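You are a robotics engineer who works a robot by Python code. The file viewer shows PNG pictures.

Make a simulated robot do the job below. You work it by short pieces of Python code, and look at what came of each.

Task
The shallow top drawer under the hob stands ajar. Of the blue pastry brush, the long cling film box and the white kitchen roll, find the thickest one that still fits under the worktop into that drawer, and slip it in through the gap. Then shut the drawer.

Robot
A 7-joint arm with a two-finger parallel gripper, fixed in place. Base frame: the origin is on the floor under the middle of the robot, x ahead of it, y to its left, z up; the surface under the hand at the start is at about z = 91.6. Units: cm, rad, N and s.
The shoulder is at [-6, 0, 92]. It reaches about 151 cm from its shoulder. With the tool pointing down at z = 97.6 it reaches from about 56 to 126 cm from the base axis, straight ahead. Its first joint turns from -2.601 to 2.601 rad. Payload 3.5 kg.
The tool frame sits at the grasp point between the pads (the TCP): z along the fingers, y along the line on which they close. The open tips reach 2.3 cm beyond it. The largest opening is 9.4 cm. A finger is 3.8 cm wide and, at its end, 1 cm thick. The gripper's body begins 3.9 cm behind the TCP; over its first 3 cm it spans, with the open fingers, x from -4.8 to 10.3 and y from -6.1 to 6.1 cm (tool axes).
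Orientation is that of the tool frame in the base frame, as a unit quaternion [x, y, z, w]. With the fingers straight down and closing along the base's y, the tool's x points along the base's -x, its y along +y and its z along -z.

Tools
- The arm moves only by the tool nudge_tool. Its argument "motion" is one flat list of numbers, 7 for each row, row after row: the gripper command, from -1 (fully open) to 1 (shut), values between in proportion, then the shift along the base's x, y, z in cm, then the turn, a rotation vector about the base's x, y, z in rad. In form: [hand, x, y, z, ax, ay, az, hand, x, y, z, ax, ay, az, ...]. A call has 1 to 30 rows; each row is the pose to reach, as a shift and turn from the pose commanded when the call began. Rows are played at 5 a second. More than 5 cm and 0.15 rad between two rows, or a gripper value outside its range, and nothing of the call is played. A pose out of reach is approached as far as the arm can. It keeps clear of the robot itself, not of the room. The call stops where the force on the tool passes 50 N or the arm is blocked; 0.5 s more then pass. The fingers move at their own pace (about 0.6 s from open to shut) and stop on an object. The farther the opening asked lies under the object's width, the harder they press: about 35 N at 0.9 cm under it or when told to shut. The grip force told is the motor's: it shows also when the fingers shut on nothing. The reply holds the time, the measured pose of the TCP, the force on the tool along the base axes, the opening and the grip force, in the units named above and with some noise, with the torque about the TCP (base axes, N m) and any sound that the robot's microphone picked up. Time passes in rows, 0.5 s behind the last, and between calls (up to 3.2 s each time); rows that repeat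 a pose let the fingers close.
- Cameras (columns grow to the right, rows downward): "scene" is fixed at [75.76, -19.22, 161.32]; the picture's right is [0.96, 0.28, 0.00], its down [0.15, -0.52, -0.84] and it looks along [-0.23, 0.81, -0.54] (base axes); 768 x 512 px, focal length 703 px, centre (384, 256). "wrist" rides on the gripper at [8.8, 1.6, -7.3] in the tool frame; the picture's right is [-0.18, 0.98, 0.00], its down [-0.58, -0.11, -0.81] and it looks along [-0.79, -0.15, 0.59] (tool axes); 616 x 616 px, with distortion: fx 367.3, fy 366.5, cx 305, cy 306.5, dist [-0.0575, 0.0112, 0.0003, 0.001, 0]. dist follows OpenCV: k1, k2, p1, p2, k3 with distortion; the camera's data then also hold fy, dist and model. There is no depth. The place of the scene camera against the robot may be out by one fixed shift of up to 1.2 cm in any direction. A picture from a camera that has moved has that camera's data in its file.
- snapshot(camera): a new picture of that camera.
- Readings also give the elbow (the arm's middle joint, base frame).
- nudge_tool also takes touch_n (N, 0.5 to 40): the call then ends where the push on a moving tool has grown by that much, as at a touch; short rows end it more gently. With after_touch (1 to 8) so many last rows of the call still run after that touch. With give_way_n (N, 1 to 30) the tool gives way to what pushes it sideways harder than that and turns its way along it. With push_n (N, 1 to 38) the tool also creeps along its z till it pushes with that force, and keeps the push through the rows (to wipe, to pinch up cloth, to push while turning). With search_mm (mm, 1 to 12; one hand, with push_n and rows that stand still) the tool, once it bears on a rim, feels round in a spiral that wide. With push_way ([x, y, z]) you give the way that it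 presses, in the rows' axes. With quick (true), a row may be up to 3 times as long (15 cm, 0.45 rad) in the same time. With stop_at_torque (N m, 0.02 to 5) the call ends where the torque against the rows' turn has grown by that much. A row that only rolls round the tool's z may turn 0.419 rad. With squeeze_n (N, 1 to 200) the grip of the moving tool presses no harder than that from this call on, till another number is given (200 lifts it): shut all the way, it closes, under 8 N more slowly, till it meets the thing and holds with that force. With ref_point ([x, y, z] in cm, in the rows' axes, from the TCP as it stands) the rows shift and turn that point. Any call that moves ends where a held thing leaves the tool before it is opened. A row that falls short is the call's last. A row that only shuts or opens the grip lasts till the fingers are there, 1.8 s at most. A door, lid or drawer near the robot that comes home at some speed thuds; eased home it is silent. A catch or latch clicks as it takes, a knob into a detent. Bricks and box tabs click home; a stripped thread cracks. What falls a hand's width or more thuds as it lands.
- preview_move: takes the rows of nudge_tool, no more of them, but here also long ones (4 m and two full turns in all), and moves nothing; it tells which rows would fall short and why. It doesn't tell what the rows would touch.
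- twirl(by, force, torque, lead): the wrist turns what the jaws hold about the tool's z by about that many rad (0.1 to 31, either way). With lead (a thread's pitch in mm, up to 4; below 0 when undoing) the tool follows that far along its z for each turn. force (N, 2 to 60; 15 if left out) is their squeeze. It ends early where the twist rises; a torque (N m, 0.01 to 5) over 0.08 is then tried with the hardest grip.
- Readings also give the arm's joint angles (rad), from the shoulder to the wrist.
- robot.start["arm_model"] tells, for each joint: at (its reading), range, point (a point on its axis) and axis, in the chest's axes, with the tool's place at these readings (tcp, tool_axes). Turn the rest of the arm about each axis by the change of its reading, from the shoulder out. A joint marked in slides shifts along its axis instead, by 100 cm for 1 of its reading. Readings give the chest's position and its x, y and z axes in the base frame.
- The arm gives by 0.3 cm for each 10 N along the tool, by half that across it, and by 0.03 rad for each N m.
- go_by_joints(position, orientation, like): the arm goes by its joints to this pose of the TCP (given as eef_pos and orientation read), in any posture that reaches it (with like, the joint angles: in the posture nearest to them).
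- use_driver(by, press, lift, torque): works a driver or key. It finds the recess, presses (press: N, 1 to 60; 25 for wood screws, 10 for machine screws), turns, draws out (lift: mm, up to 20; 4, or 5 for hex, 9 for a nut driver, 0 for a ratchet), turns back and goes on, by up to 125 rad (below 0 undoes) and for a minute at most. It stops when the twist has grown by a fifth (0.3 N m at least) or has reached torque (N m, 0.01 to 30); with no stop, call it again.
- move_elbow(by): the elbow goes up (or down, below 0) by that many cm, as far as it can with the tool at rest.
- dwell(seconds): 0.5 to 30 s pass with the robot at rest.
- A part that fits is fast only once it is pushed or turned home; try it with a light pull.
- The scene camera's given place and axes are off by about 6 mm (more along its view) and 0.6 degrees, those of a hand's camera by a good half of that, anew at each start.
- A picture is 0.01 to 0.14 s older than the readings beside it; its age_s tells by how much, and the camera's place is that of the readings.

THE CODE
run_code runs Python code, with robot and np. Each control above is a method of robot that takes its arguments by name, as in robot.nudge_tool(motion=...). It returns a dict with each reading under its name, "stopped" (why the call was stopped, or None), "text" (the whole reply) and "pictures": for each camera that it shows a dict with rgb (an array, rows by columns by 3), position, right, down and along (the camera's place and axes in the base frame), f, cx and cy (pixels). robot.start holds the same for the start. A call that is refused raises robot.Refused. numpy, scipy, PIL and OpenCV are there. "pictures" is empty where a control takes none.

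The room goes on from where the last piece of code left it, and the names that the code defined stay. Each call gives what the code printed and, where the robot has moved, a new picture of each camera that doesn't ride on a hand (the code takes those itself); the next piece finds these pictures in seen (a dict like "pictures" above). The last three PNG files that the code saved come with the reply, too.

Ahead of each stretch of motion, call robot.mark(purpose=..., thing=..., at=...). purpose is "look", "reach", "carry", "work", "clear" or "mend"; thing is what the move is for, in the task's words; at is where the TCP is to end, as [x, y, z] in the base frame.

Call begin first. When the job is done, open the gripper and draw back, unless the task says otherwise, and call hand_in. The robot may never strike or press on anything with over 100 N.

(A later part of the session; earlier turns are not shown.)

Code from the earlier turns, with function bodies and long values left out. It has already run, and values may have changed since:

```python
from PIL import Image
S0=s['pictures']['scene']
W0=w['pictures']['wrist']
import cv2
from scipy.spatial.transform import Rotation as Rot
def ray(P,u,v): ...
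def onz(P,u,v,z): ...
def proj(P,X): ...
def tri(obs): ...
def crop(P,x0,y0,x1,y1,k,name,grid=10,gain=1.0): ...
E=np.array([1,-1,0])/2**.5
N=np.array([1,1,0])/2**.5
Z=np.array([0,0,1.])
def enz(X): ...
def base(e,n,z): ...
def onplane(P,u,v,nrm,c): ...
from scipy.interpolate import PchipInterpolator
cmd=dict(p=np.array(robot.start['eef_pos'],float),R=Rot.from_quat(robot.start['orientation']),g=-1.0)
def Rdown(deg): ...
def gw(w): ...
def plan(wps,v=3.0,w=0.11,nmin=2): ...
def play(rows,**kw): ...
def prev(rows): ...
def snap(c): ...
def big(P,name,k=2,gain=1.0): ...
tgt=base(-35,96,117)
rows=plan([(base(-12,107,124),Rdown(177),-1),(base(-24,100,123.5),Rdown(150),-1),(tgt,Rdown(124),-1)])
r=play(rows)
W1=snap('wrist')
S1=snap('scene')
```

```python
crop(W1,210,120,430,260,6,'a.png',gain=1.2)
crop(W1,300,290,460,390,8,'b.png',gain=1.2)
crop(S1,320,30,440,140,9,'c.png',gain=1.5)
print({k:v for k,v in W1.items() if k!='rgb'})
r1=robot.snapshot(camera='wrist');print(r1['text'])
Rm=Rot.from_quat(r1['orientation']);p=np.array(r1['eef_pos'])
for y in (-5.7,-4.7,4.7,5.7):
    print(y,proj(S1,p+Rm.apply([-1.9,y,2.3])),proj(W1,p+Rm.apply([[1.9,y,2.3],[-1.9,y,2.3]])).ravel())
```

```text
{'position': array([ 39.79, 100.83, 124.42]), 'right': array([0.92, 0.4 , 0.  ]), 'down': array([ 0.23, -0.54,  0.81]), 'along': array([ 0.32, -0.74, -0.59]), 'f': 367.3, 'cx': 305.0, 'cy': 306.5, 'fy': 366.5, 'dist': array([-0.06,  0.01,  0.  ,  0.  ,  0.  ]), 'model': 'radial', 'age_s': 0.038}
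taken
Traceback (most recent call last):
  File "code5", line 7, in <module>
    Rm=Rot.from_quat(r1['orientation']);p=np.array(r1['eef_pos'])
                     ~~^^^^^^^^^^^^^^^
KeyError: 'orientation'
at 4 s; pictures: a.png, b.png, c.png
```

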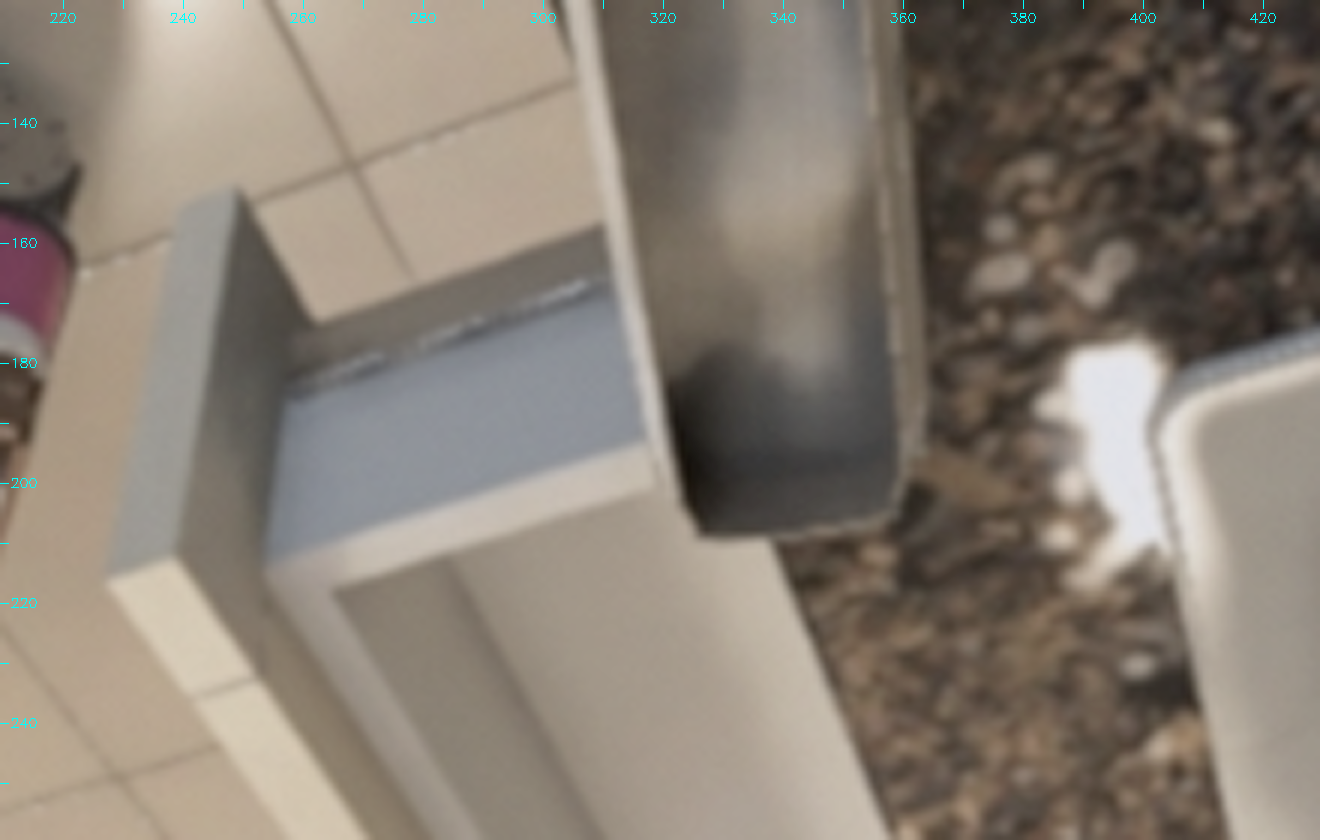

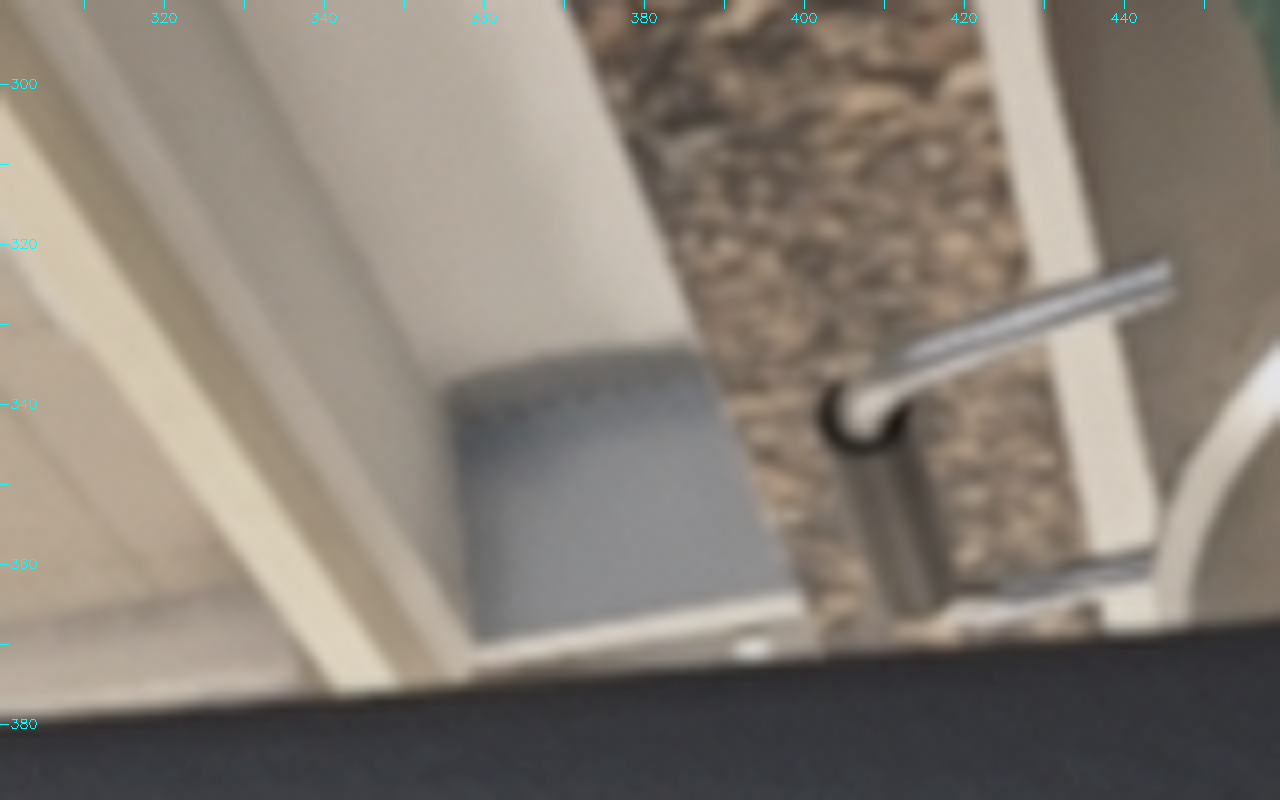

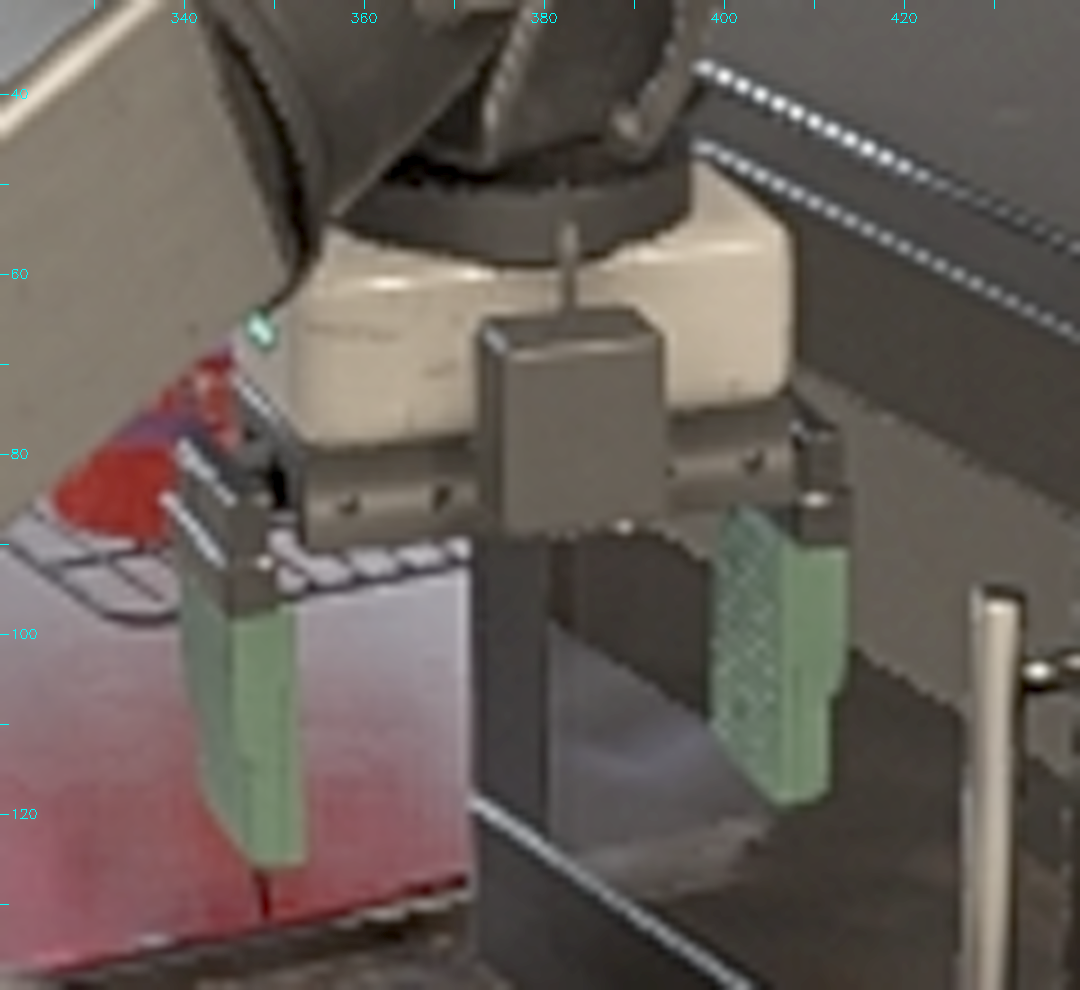

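```python
from scipy.optimize import least_squares
R1=Rot.from_quat(r['orientation']);p1=np.array(r['eef_pos'])
R0=Rot.from_quat(robot.start['orientation']);p0=np.array(robot.start['eef_pos'])
for y in (-5.7,-4.7,4.7,5.7):
    print(y,proj(S1,p1+R1.apply([-1.9,y,2.3])),proj(W1,p1+R1.apply([[1.9,y,2.3],[-1.9,y,2.3]])).ravel())
known=[(p0+R0.apply([1.9,-5.7,2.3]),(515.2,144.3)),(p0+R0.apply([-1.9,-5.7,2.3]),(541.8,146.8)),
(p1+R1.apply([-1.9,-5.2,2.3]),(350.3,125.5)),(p1+R1.apply([-1.9,5.2,2.3]),(408.9,118.5))]
pairs=dict(fo=((336.5,325.5),(227.5,216.3)),fi=((345.3,322),(239,212.3)),boxNL=((399,252.3),(325.5,209.5)),boxNR=((416.5,249),(359.5,206)),hob=((445.5,273),(402.5,187)))
def adj(P,x):
    Q=dict(P);R=Rot.from_rotvec(x[3:6]);Q['position']=np.array(P['position'])+x[:3]
    for k in('right','down','along'):Q[k]=R.apply(P[k])
    return Q
def res(x):
    S=adj(S1,x);o=[]
    for X,uv in known:o+=list((proj(S,X)[0]-uv)/1.0)
    for k,(a,b) in pairs.items():
        X,_=tri([(S,*a),(W1,*b)]);o+=list((proj(S,X)[0]-a)/1.5)+list((proj(W1,X)[0]-b)/2.5)
    return np.r_[o,x[:3]/0.7,x[3:]/0.007]
sol=least_squares(res,np.zeros(6));xS=sol.x;print(xS[:3],np.degrees(xS[3:]),sol.fun)
SA=adj(S1,xS)
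for k,(a,b) in pairs.items():
    X,e=tri([(SA,*a),(W1,*b)]);print(k,enz(X),e)
for n,uv in dict(e1=(338.5,210),e2=(358,259),e3=(371,290),e4=(399,364),e5=(252,0),e6=(305,132)).items(): print(n,enz(onz(W1,*uv,91.6)))
for n,(u,v) in dict(boxNL=(396.7,277.5),boxNR=(419.6,273.3),boxFL=(349.5,198)).items():print(n,enz(onz(SA,u,v,91.6)))
```

```text
-5.7 [[356.35 125.65]] [127.71 221.73 178.02 290.58]
-4.7 [[361.98 124.95]] [154.36 217.1  200.26 287.73]
4.7 [[413.76 118.53]] [447.46 170.83 435.67 258.48]
5.7 [[419.14 117.86]] [482.33 165.86 463.03 255.18]
[ 0.28  0.45 -0.43] [ 0.12 -0.   -0.48] [-0.21  0.18 -0.49  0.59  0.72 -0.19 -0.35 -0.44 -0.21 -0.    0.2  -0.
 -0.12  0.01  0.12 -0.    0.25 -0.   -0.23 -0.04  0.42 -0.06 -0.42 -0.09
  0.52 -0.14 -0.51 -0.12  0.4   0.64 -0.61  0.3  -0.   -1.2 ]
fo [-17.8   78.87  87.39] [array([-0.3, -0. ]), array([ 0.5, -0. ])]
fi [-17.85  80.57  87.44] [array([-0.2,  0. ]), array([ 0.3, -0. ])]
boxNL [-20.86  92.79  95.9 ] [array([ 0.4, -0. ]), array([-0.6, -0.1])]
boxNR [-20.17  95.95  96.  ] [array([ 0.6, -0.1]), array([-1.1, -0.2])]
hob [-17.19 100.29  91.33] [array([ 0.8, -0.2]), array([-1.3, -0.3])]
e1 [-16.85  93.17  91.6 ]
e2 [-8.3  93.13 91.6 ]
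e3 [-1.35 93.2  91.6 ]
e4 [23.52 92.93 91.6 ]
e5 [-37.51  93.18  91.6 ]
e6 [-26.73  93.04  91.6 ]
boxNL [-19.83  91.72  91.6 ]
boxNR [-19.    95.88  91.6 ]
boxFL [-49.99  97.82  91.6 ]
at 4 s; pictures: none, as the robot has not moved
```

```python
def ez(P1,uv1,P2,uv2):
    o1,d1=ray(P1,*uv1);o2,d2=ray(P2,*uv2);o1,d1,o2,d2=[enz(a) for a in(o1,d1,o2,d2)]
    t=np.linalg.solve(np.array([[d1[0],-d2[0]],[d1[2],-d2[2]]]),(o2-o1)[[0,2]])
    return o1+t[0]*d1,o2+t[1]*d2
print('outer',ez(SA,(364,343),W1,(254,213.5)),ez(SA,(431,320),W1,(317,193)))
a=ez(SA,(368,347),W1,(264.5,218));print('inner',a,ez(SA,(434,323.5),W1,(318.5,200.5)))
ein,nin,zt=a[1]
for uv in((390,373),(456,347)):print('floor S',enz(onplane(SA,*uv,E,ein)))
for uv in((284.5,212),(310,259),(354.5,337.5),(358.5,369.5)):print('floor W',enz(onplane(W1,*uv,N,nin)))
print('front bottom',enz(onplane(W1,249,150.5,E,-17.8)))
for uv in((424,315),(559.5,451),(320,210)):print('worktop under',enz(onplane(SA,*uv,N,93.1)))
for uv in((484,511),(501,511)):print('front',enz(onz(SA,*uv,87.4)))
for uv in((341,376),(349,375.5),(258,259),(271,259)):print('frontW',enz(onz(W1,*uv,87.4)))
print('handle',enz(tri([(SA,371.5,440),(W1,269,277)])[0]),enz(onplane(SA,401,441.5,N,78.87)))
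crop(W1,240,250,360,380,8,'a.png')
crop(W1,480,330,616,616,4,'b.png',gain=1.3)
crop(W0,0,0,140,420,3,'c.png',gain=1.3)
```

```text
outer (array([-14.77,  82.5 ,  84.32]), array([-14.77,  80.76,  84.32])) (array([-14.67,  95.82,  84.23]), array([-14.67,  89.99,  84.23]))
inner (array([-13.52,  82.59,  84.33]), array([-13.52,  81.76,  84.33])) (array([-13.51,  95.7 ,  84.29]), array([-13.51,  89.78,  84.29]))
floor S [-13.52  86.88  76.64]
floor S [-13.52 100.85  76.83]
floor W [-7.3  81.76 76.04]
floor W [ 4.53 81.76 76.36]
floor W [36.34 81.76 75.83]
floor W [37.43 81.76 84.35]
front bottom [-17.8   80.44  72.89]
worktop under [-12.85  93.1   87.57]
worktop under [21.53 93.1  87.64]
worktop under [-54.86  93.1   87.66]
front [24.2 78.7 87.4]
front [25.22 80.53 87.4 ]
frontW [33.06 78.44 87.4 ]
frontW [33.51 80.25 87.4 ]
frontW [-9.25 78.78 87.4 ]
frontW [-8.54 80.54 87.4 ]
handle [ 1.85 74.82 80.77] [ 3.85 78.87 80.2 ]
at 4 s; pictures: a.png, b.png, c.png
```

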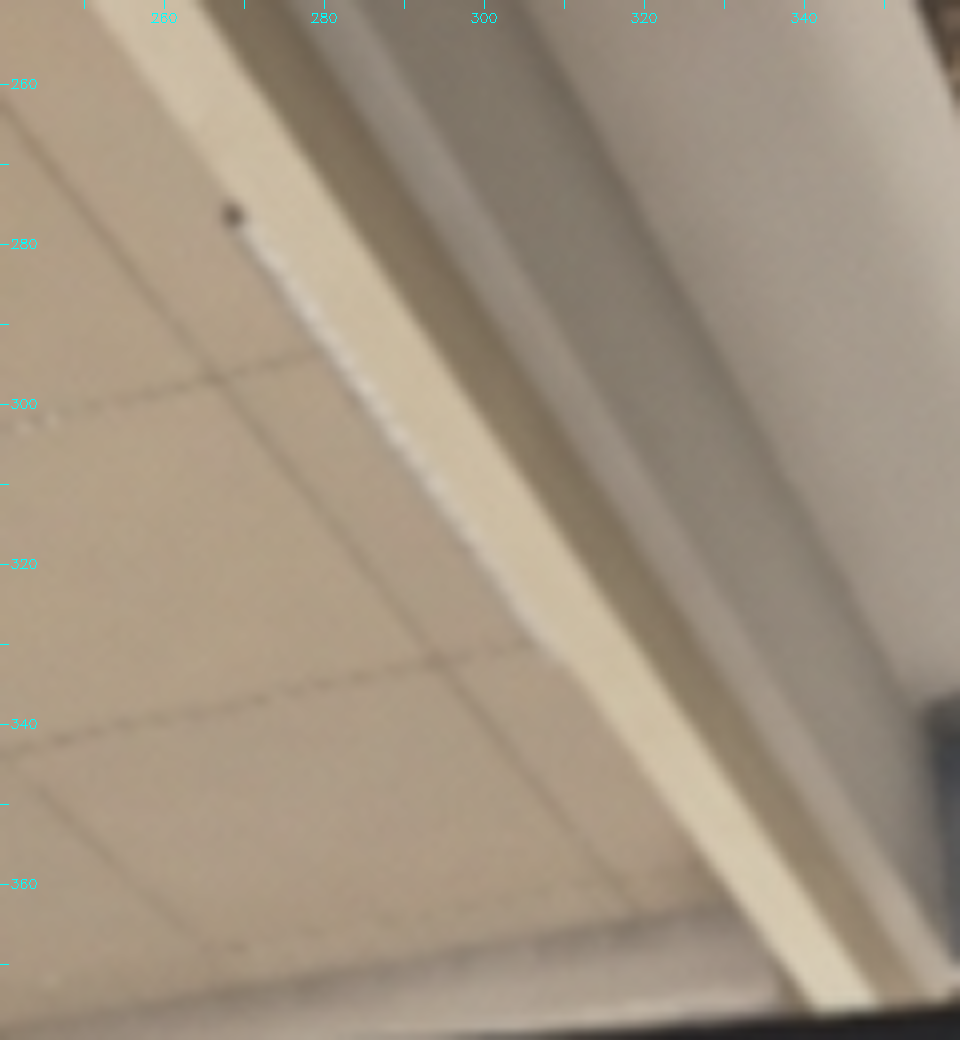

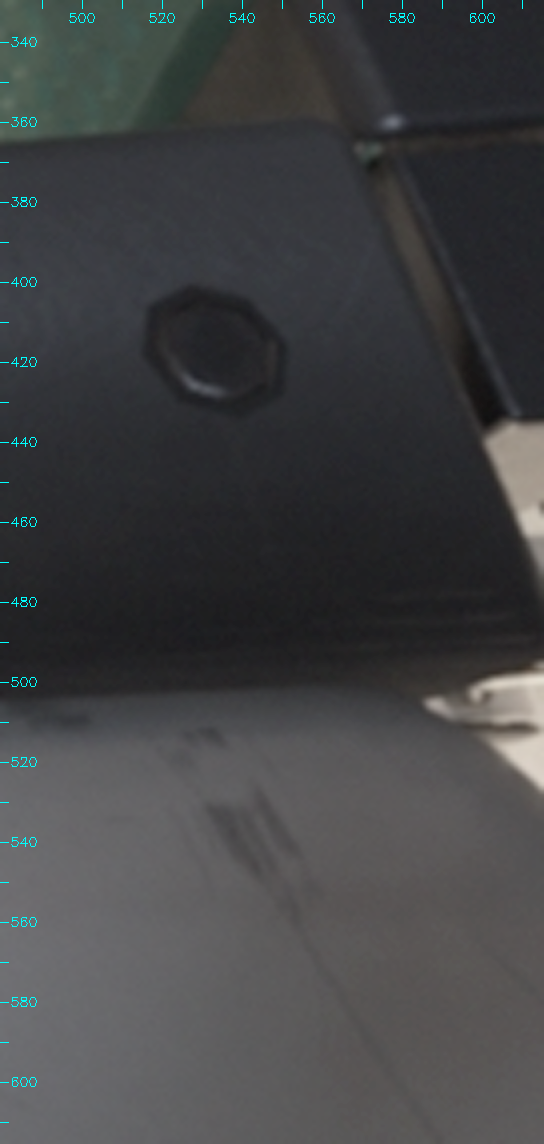

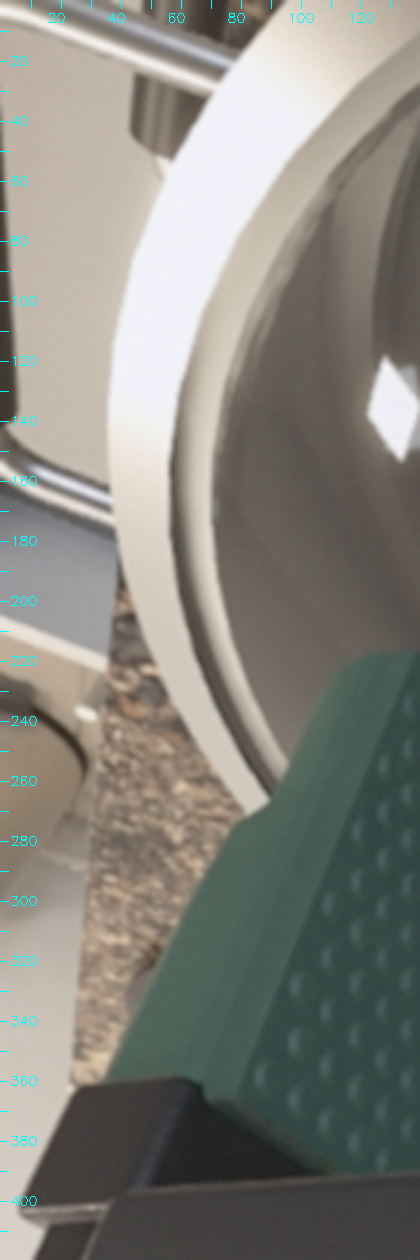

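```python
def Rtilt(head,tilt): return Rdown(head)*Rot.from_rotvec([0,-np.radians(tilt),0])
Rl=Rtilt(165,35);print(Rl.as_matrix())
tgt=base(-28,87,138)
rows=plan([(tgt,Rl,-1)]);prev(rows)
t=robot.preview_move(motion=[float(x) for x in rows.ravel()])['text']
if 'every row' in t:
    robot.mark(purpose='look',thing='white kitchen roll',at=[float(x) for x in tgt])
    r=play(rows)
    W2=snap('wrist');S2=snap('scene')
    Image.fromarray(W2['rgb'][::-1,::-1]).resize((1232,1232),Image.LANCZOS).save('w.png')
```

```text
[[-0.79  0.26  0.55]
 [ 0.21  0.97 -0.15]
 [-0.57  0.   -0.82]]
11 every row is in reach
t: 6.5
eef_pos: [41.94, 81.04, 138.15]
orientation: [0.123, 0.945, -0.04, 0.3]
wrist_force: [-0.4, 0.6, 0.3]
ft_torque: [0.03, 0.05, -0.02]
grip_width: 9.4
grip_force: 0.0
joint angles: [-1.14, 2.154, 0.279, 0.279, -0.656, -1.948, 1.086]
elbow: [28.88, 75.97, 147.04]
joints allow a turn about the tool's z of: [1.92, -0.873]
chest position: [-6.09, 0.13, 91.87]
chest axes: [[1.0, 0.0, 0.0005], [0.0, 1.0, -0.0016], [-0.0005, 0.0016, 1.0]]
enz [-27.65  86.96 138.15] cmd [-28.  87. 138.]
at 7 s; pictures: scene, w.png
```

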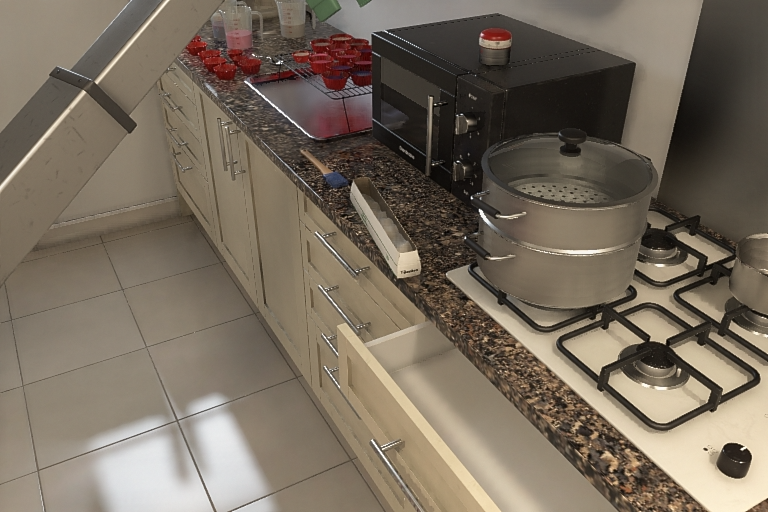

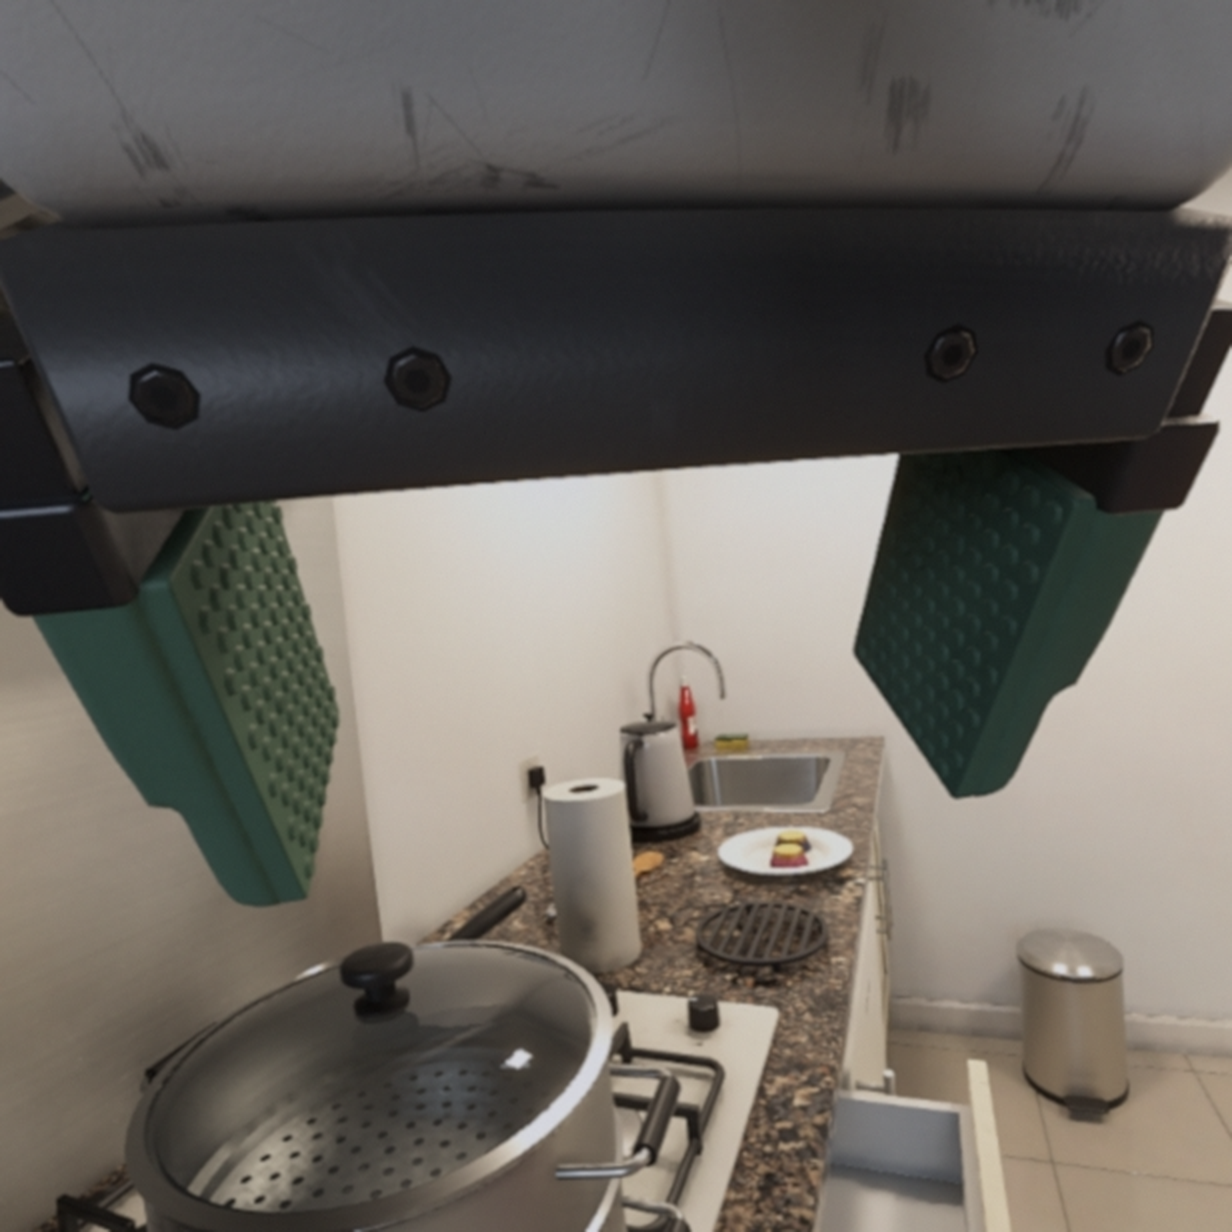

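```python
def avg(c,n=6):
    Ps=[snap(c) for _ in range(n)];P=dict(Ps[-1]);P['rgb']=np.mean([p['rgb'].astype(float) for p in Ps],0).round().astype(np.uint8)
    for k in('position','right','down','along'):P[k]=np.mean([p[k] for p in Ps],0)
    return P
W2=avg('wrist');S2=avg('scene');SA=adj(S2,xS)
crop(W2,270,110,370,240,9,'a.png')
crop(W2,90,0,240,110,8,'b.png')
crop(S2,380,270,480,380,10,'c.png',gain=1.3)
```

```text
at 7 s; pictures: a.png, b.png, c.png
```

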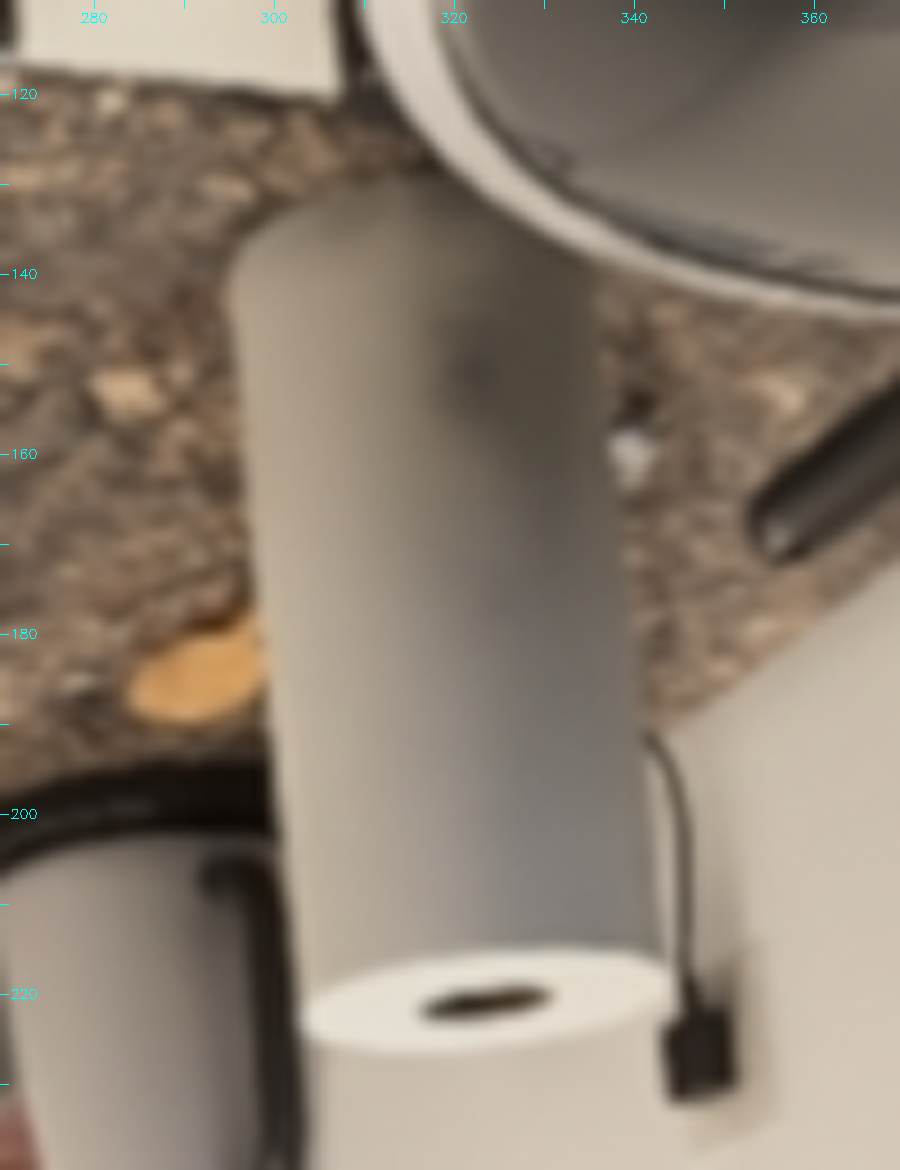

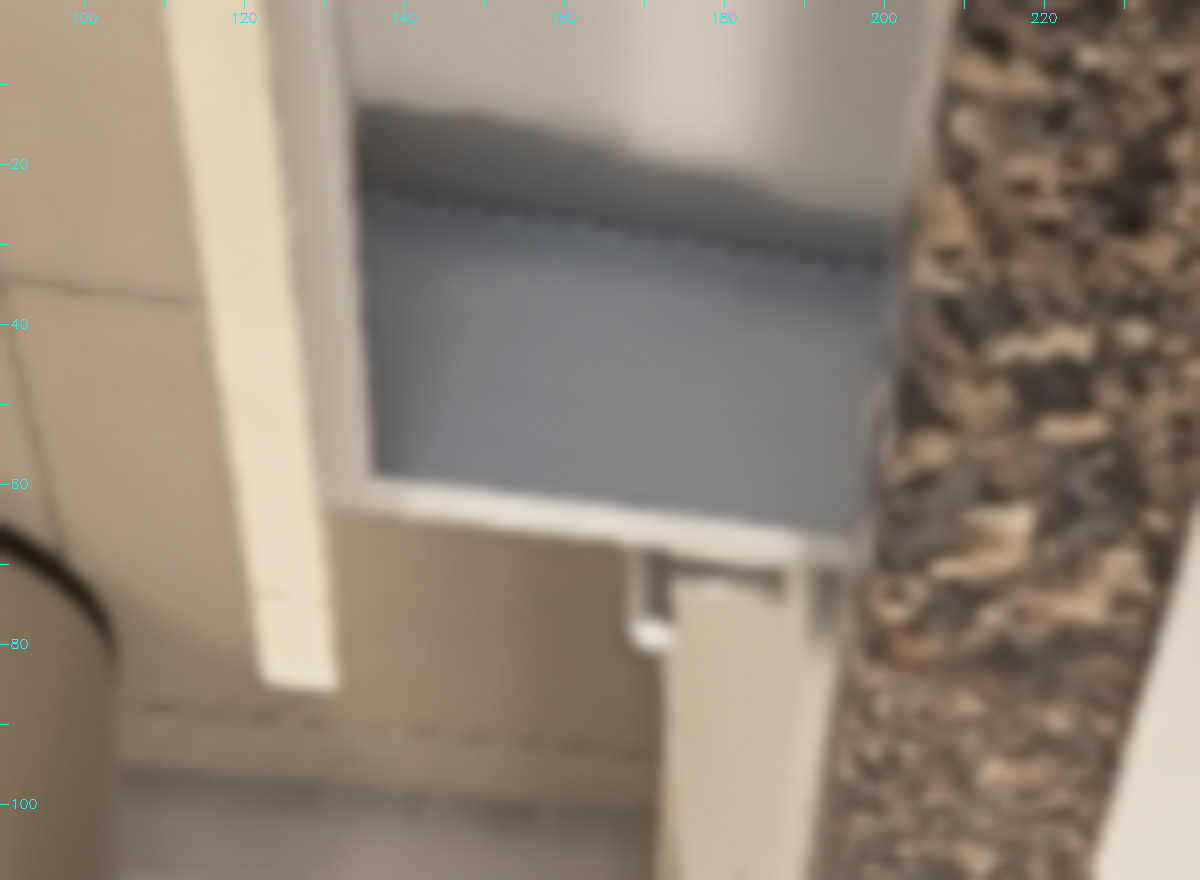

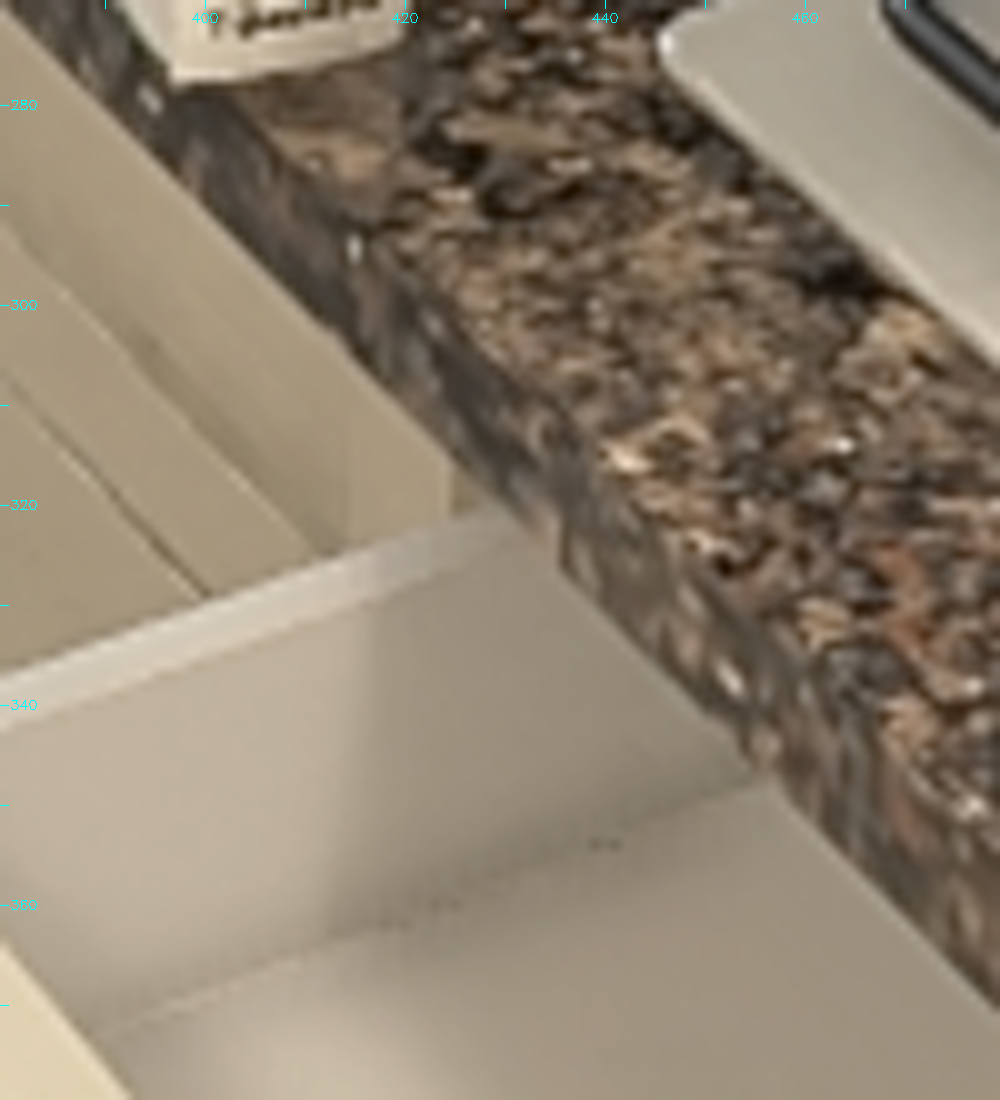

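```python
bot=[(295.5,139),(298,135.5),(303,132.3),(310,130),(317,129)]
top=[(303,222.5),(310,217.7),(320,215.4),(330,215),(340,216.3),(344.3,219),(338,223.3),(328,225.7),(316,226.5),(307,225.3)]
side=[(295.3,143),(297,160),(299.5,190),(302.8,220),(335.2,141),(337,155),(339,175),(342,200),(343.5,215)]
def rr(x):
    c=x[:2];o=[]
    for uv in bot:o.append((np.linalg.norm(onz(W2,*uv,91.6)[:2]-c)-x[2])*.5)
    for uv in top:o.append((np.linalg.norm(onz(W2,*uv,91.6+x[3])[:2]-c)-x[2])*.3)
    for uv in side:
        p,d=ray(W2,*uv);d=d[:2]/np.linalg.norm(d[:2]);q=c-p[:2];o.append(abs(q[0]*d[1]-q[1]*d[0])-x[2])
    return o
c0=onz(W2,315,140,91.6)
s_=least_squares(rr,[c0[0],c0[1],5.5,24]);print(s_.x,enz([*s_.x[:2],0]),'diam',2*s_.x[2],s_.fun)
X,e=tri([(W2,136,59),(W1,358.5,369.5)]);print('far top corner',enz(X),e)
X2,e=tri([(W2,134,23.5),(W1,355,342)]);print('far floor corner',enz(X2),e)
for uv in((136,59),(197,66.5)):print('top',enz(onz(W2,*uv,84.3)))
ef=enz(onz(W2,136,59,84.3))[0]
for uv in((138,24),(198,33)):print('floor',enz(onplane(W2,*uv,E,ef)))
for uv in((122.3,85),(131.8,85.8),(110,0),(122,0)):print('front',enz(onz(W2,*uv,87.4)))
for uv in((209,0),(193,110)):print('edge low',enz(onz(W2,*uv,87.6)))
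print('W1 floor',enz(onplane(W1,357,341.5,E,37.4)))
```

```text
[123.26  53.91   5.44  22.64] [ 49.03 125.28   0.  ] diam 10.88452320902842 [-0.05 -0.01  0.01  0.01  0.01  0.04  0.17  0.18  0.01 -0.1   0.03  0.14
  0.14  0.03 -0.06 -0.13 -0.1   0.09  0.06 -0.02  0.03 -0.04 -0.   -0.05]
far top corner [35.72 81.97 85.03] [array([0.9, 1. ]), array([-0.7, -0.5])]
far floor corner [35.1  81.96 77.8 ] [array([0.5, 0.6]), array([-0.4, -0.3])]
top [36.45 81.81 84.3 ]
top [36.42 93.75 84.3 ]
floor [36.45 82.62 76.54]
floor [36.45 94.53 76.47]
front [40.69 78.76 87.4 ]
front [40.65 80.59 87.4 ]
front [19.43 78.81 87.4 ]
front [19.04 80.54 87.4 ]
edge low [15.86 93.43 87.6 ]
edge low [47.35 93.58 87.6 ]
W1 floor [37.4  82.07 76.5 ]
at 7 s; pictures: none, as the robot has not moved
```

```python
print('low handle near',enz(tri([(W1,407,341),(SA,465.5,238)])[0]),tri([(W1,407,341),(SA,465.5,238)])[1])
print('low handle far',enz(tri([(W1,414,364),(SA,487,256)])[0]))
f2=lambda x,y:(615-((x+.5)/2-.5),615-((y+.5)/2-.5))
print('up handle',enz(tri([(W2,*f2(645,1155)),(SA,474,198)])[0]),enz(tri([(W2,*f2(672,1082)),(SA,496,214)])[0]))
print(proj(SA,p1+R1.apply([[8.8,1.6,-7.3],[8.8,4.8,-7.3],[8.8,6.1,-7.3],[8.8,-4.8,-7.3]])))
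crop(W1,260,0,400,220,5,'a.png',gain=1.2)
crop(S2,335,165,435,290,9,'b.png',gain=1.2)
crop(S1,300,0,440,130,8,'c.png',gain=2)
```

```text
low handle near [ -7.87  97.08 104.47] [array([-1.4, -0.5]), array([ 0.9, -0.4])]
low handle far [ -2.12  97.   104.44]
up handle [ -6.92  97.04 111.68] [ -1.54  97.21 111.69]
[[369.73  47.91]
 [386.84  46.26]
 [393.73  45.59]
 [334.82  51.28]]
at 7 s; pictures: a.png, b.png, c.png
```

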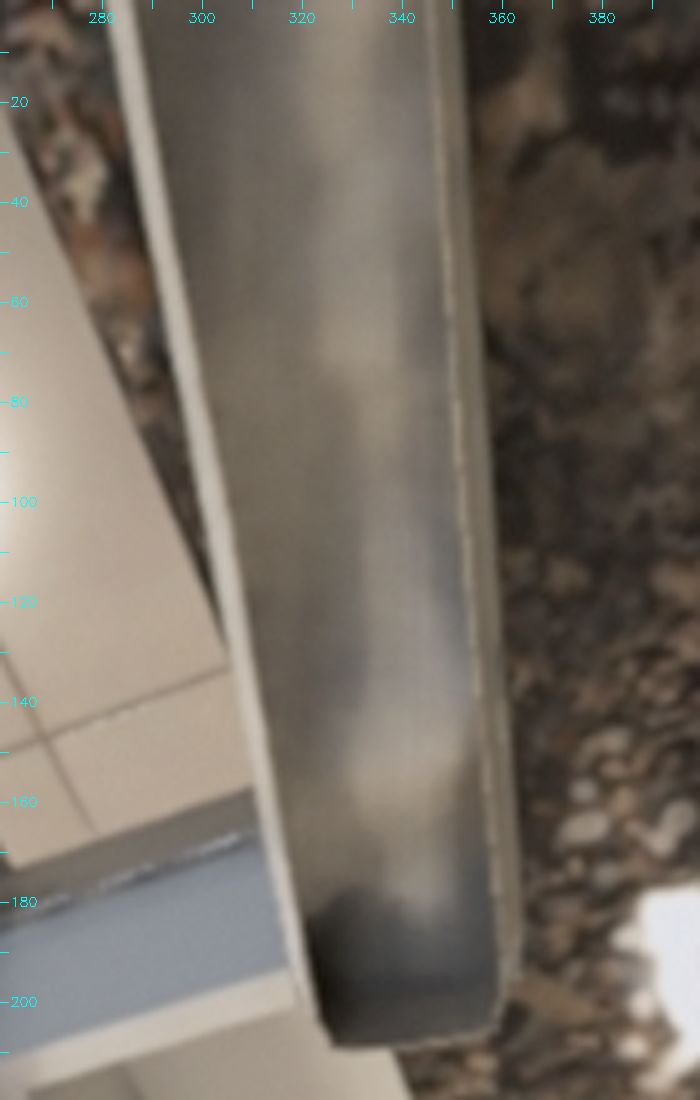

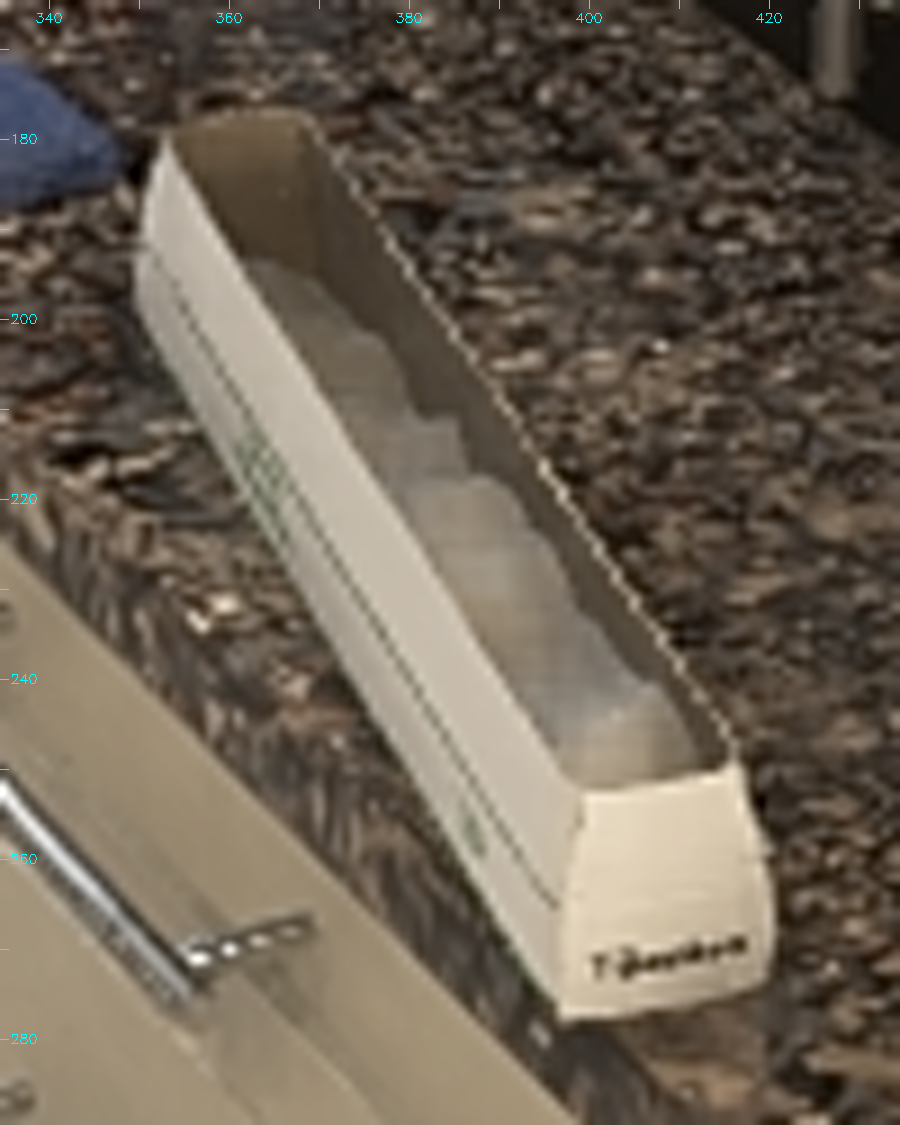

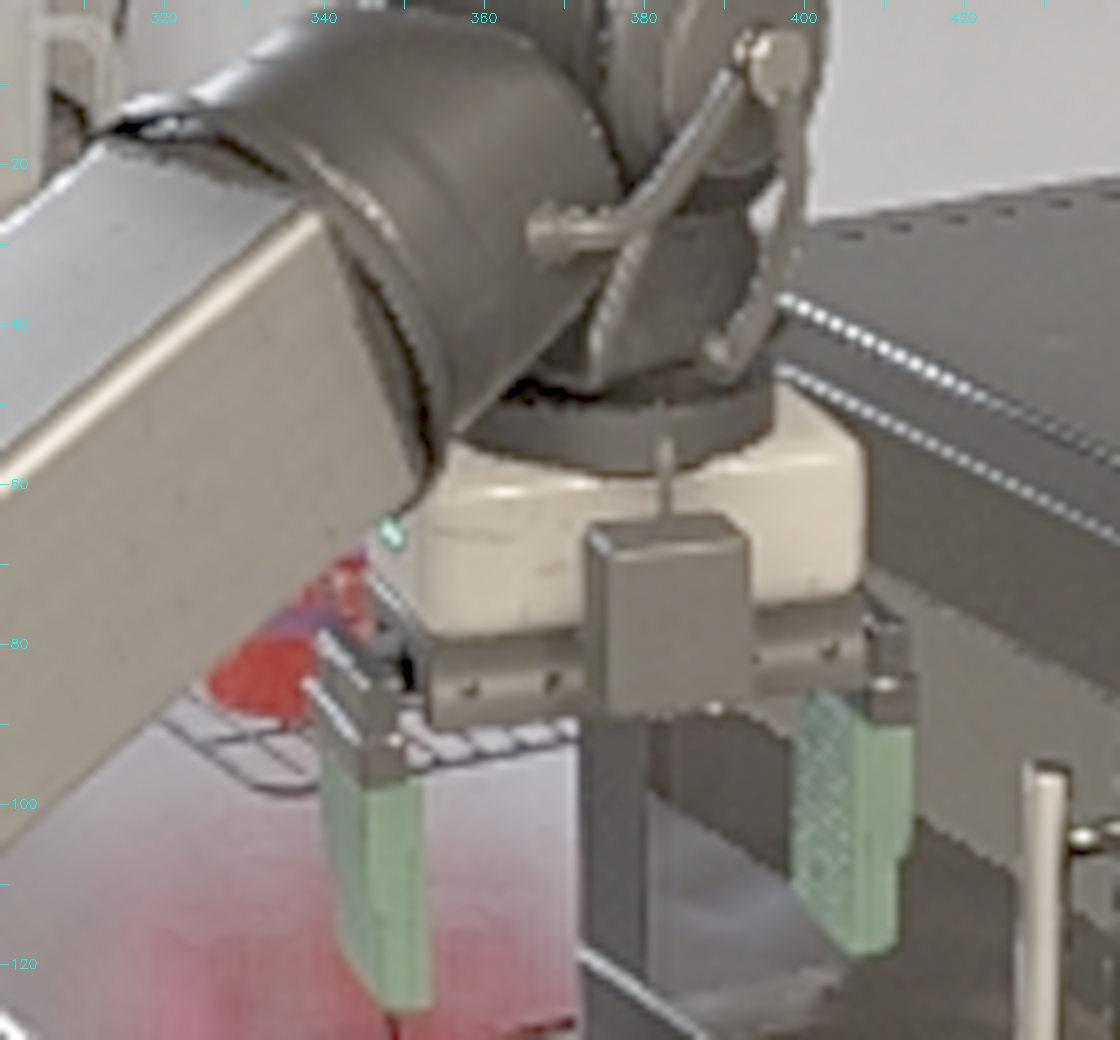

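```python
for z in (96.0,96.5):
    A=[enz(onz(W1,*uv,z)) for uv in((286,0),(345.5,0),(322.5,200),(359.5,198))]
    B=[enz(onz(SA,*uv,z)) for uv in((352.8,179.3),(368.8,177),(399.3,252.3),(416.5,248.7))]
    for nm,Q in(('W',A),('S',B)):
        a=(Q[0]+Q[1])/2;b=(Q[2]+Q[3])/2;d=a-b
        print(z,nm,a,b,np.degrees(np.arctan2(d[1],-d[0])),'n at -34.8',b[1]+d[1]/d[0]*(-34.8-b[0]),'mid',(a+b)/2,np.linalg.norm(Q[0]-Q[1]))
A=[enz(onz(W1,*uv,93.5)) for uv in((281,0),(352,0),(316,185),(364,185))];print(A)
```

```text
96.0 W [-36.79  97.71  96.  ] [-21.55  94.62  96.  ] 11.448406601307644 n at -34.8 97.30572611034108 mid [-29.17  96.17  96.  ] 3.7062311950011297
96.0 S [-49.16 100.14  96.  ] [-20.49  94.29  96.  ] 11.532126569645879 n at -34.8 97.21311535465593 mid [-34.82  97.22  96.  ] 3.4343409546631896
96.5 W [-36.9   97.74  96.5 ] [-21.93  94.71  96.5 ] 11.448406601307736 n at -34.8 97.31336584062542 mid [-29.41  96.22  96.5 ] 3.64102656454722
96.5 S [-48.27  99.68  96.5 ] [-19.81  93.88  96.5 ] 11.532126569645925 n at -34.8 96.93620780185455 mid [-34.04  96.78  96.5 ] 3.4078797698245804
[array([-37.1 ,  95.37,  93.5 ]), array([-35.33,  99.84,  93.5 ]), array([-22.18,  92.4 ,  93.5 ]), array([-20.44,  96.82,  93.5 ])]
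at 7 s; pictures: none, as the robot has not moved
```

```python
Rg=Rdown(123.55);G=base(-34.6,97.25,94.9)
rows=plan([(base(-34.6,97.25,105),Rg,gw(8)),(G,Rg,gw(8))],v=3.5);prev(rows)
robot.mark(purpose='reach',thing='long cling film box',at=[float(x) for x in G])
r=play(rows)
W3=snap('wrist');S3=snap('scene');big(W3,'w.png');crop(S3,290,90,470,290,6,'s.png',gain=1.4)
```

```text
17 every row is in reach
t: 10.3
eef_pos: [44.36, 93.14, 95.15]
orientation: [0.474, 0.881, 0.001, 0.002]
wrist_force: [-1.3, 0.0, 0.3]
ft_torque: [-0.03, -0.04, -0.01]
grip_width: 8.1
grip_force: 0.1
joint angles: [-1.073, 1.763, 0.269, 0.269, -0.002, -1.759, 2.061]
elbow: [40.11, 84.11, 110.7]
joints allow a turn about the tool's z of: [0.873, -5.061]
chest position: [-6.09, 0.15, 91.87]
chest axes: [[1.0, 0.0, 0.0004], [0.0, 1.0, -0.0018], [-0.0004, 0.0018, 1.0]]
enz [-34.49  97.23  95.15] cmd [-34.6   97.25  94.9 ]
at 10 s; pictures: scene, w.png, s.png
```

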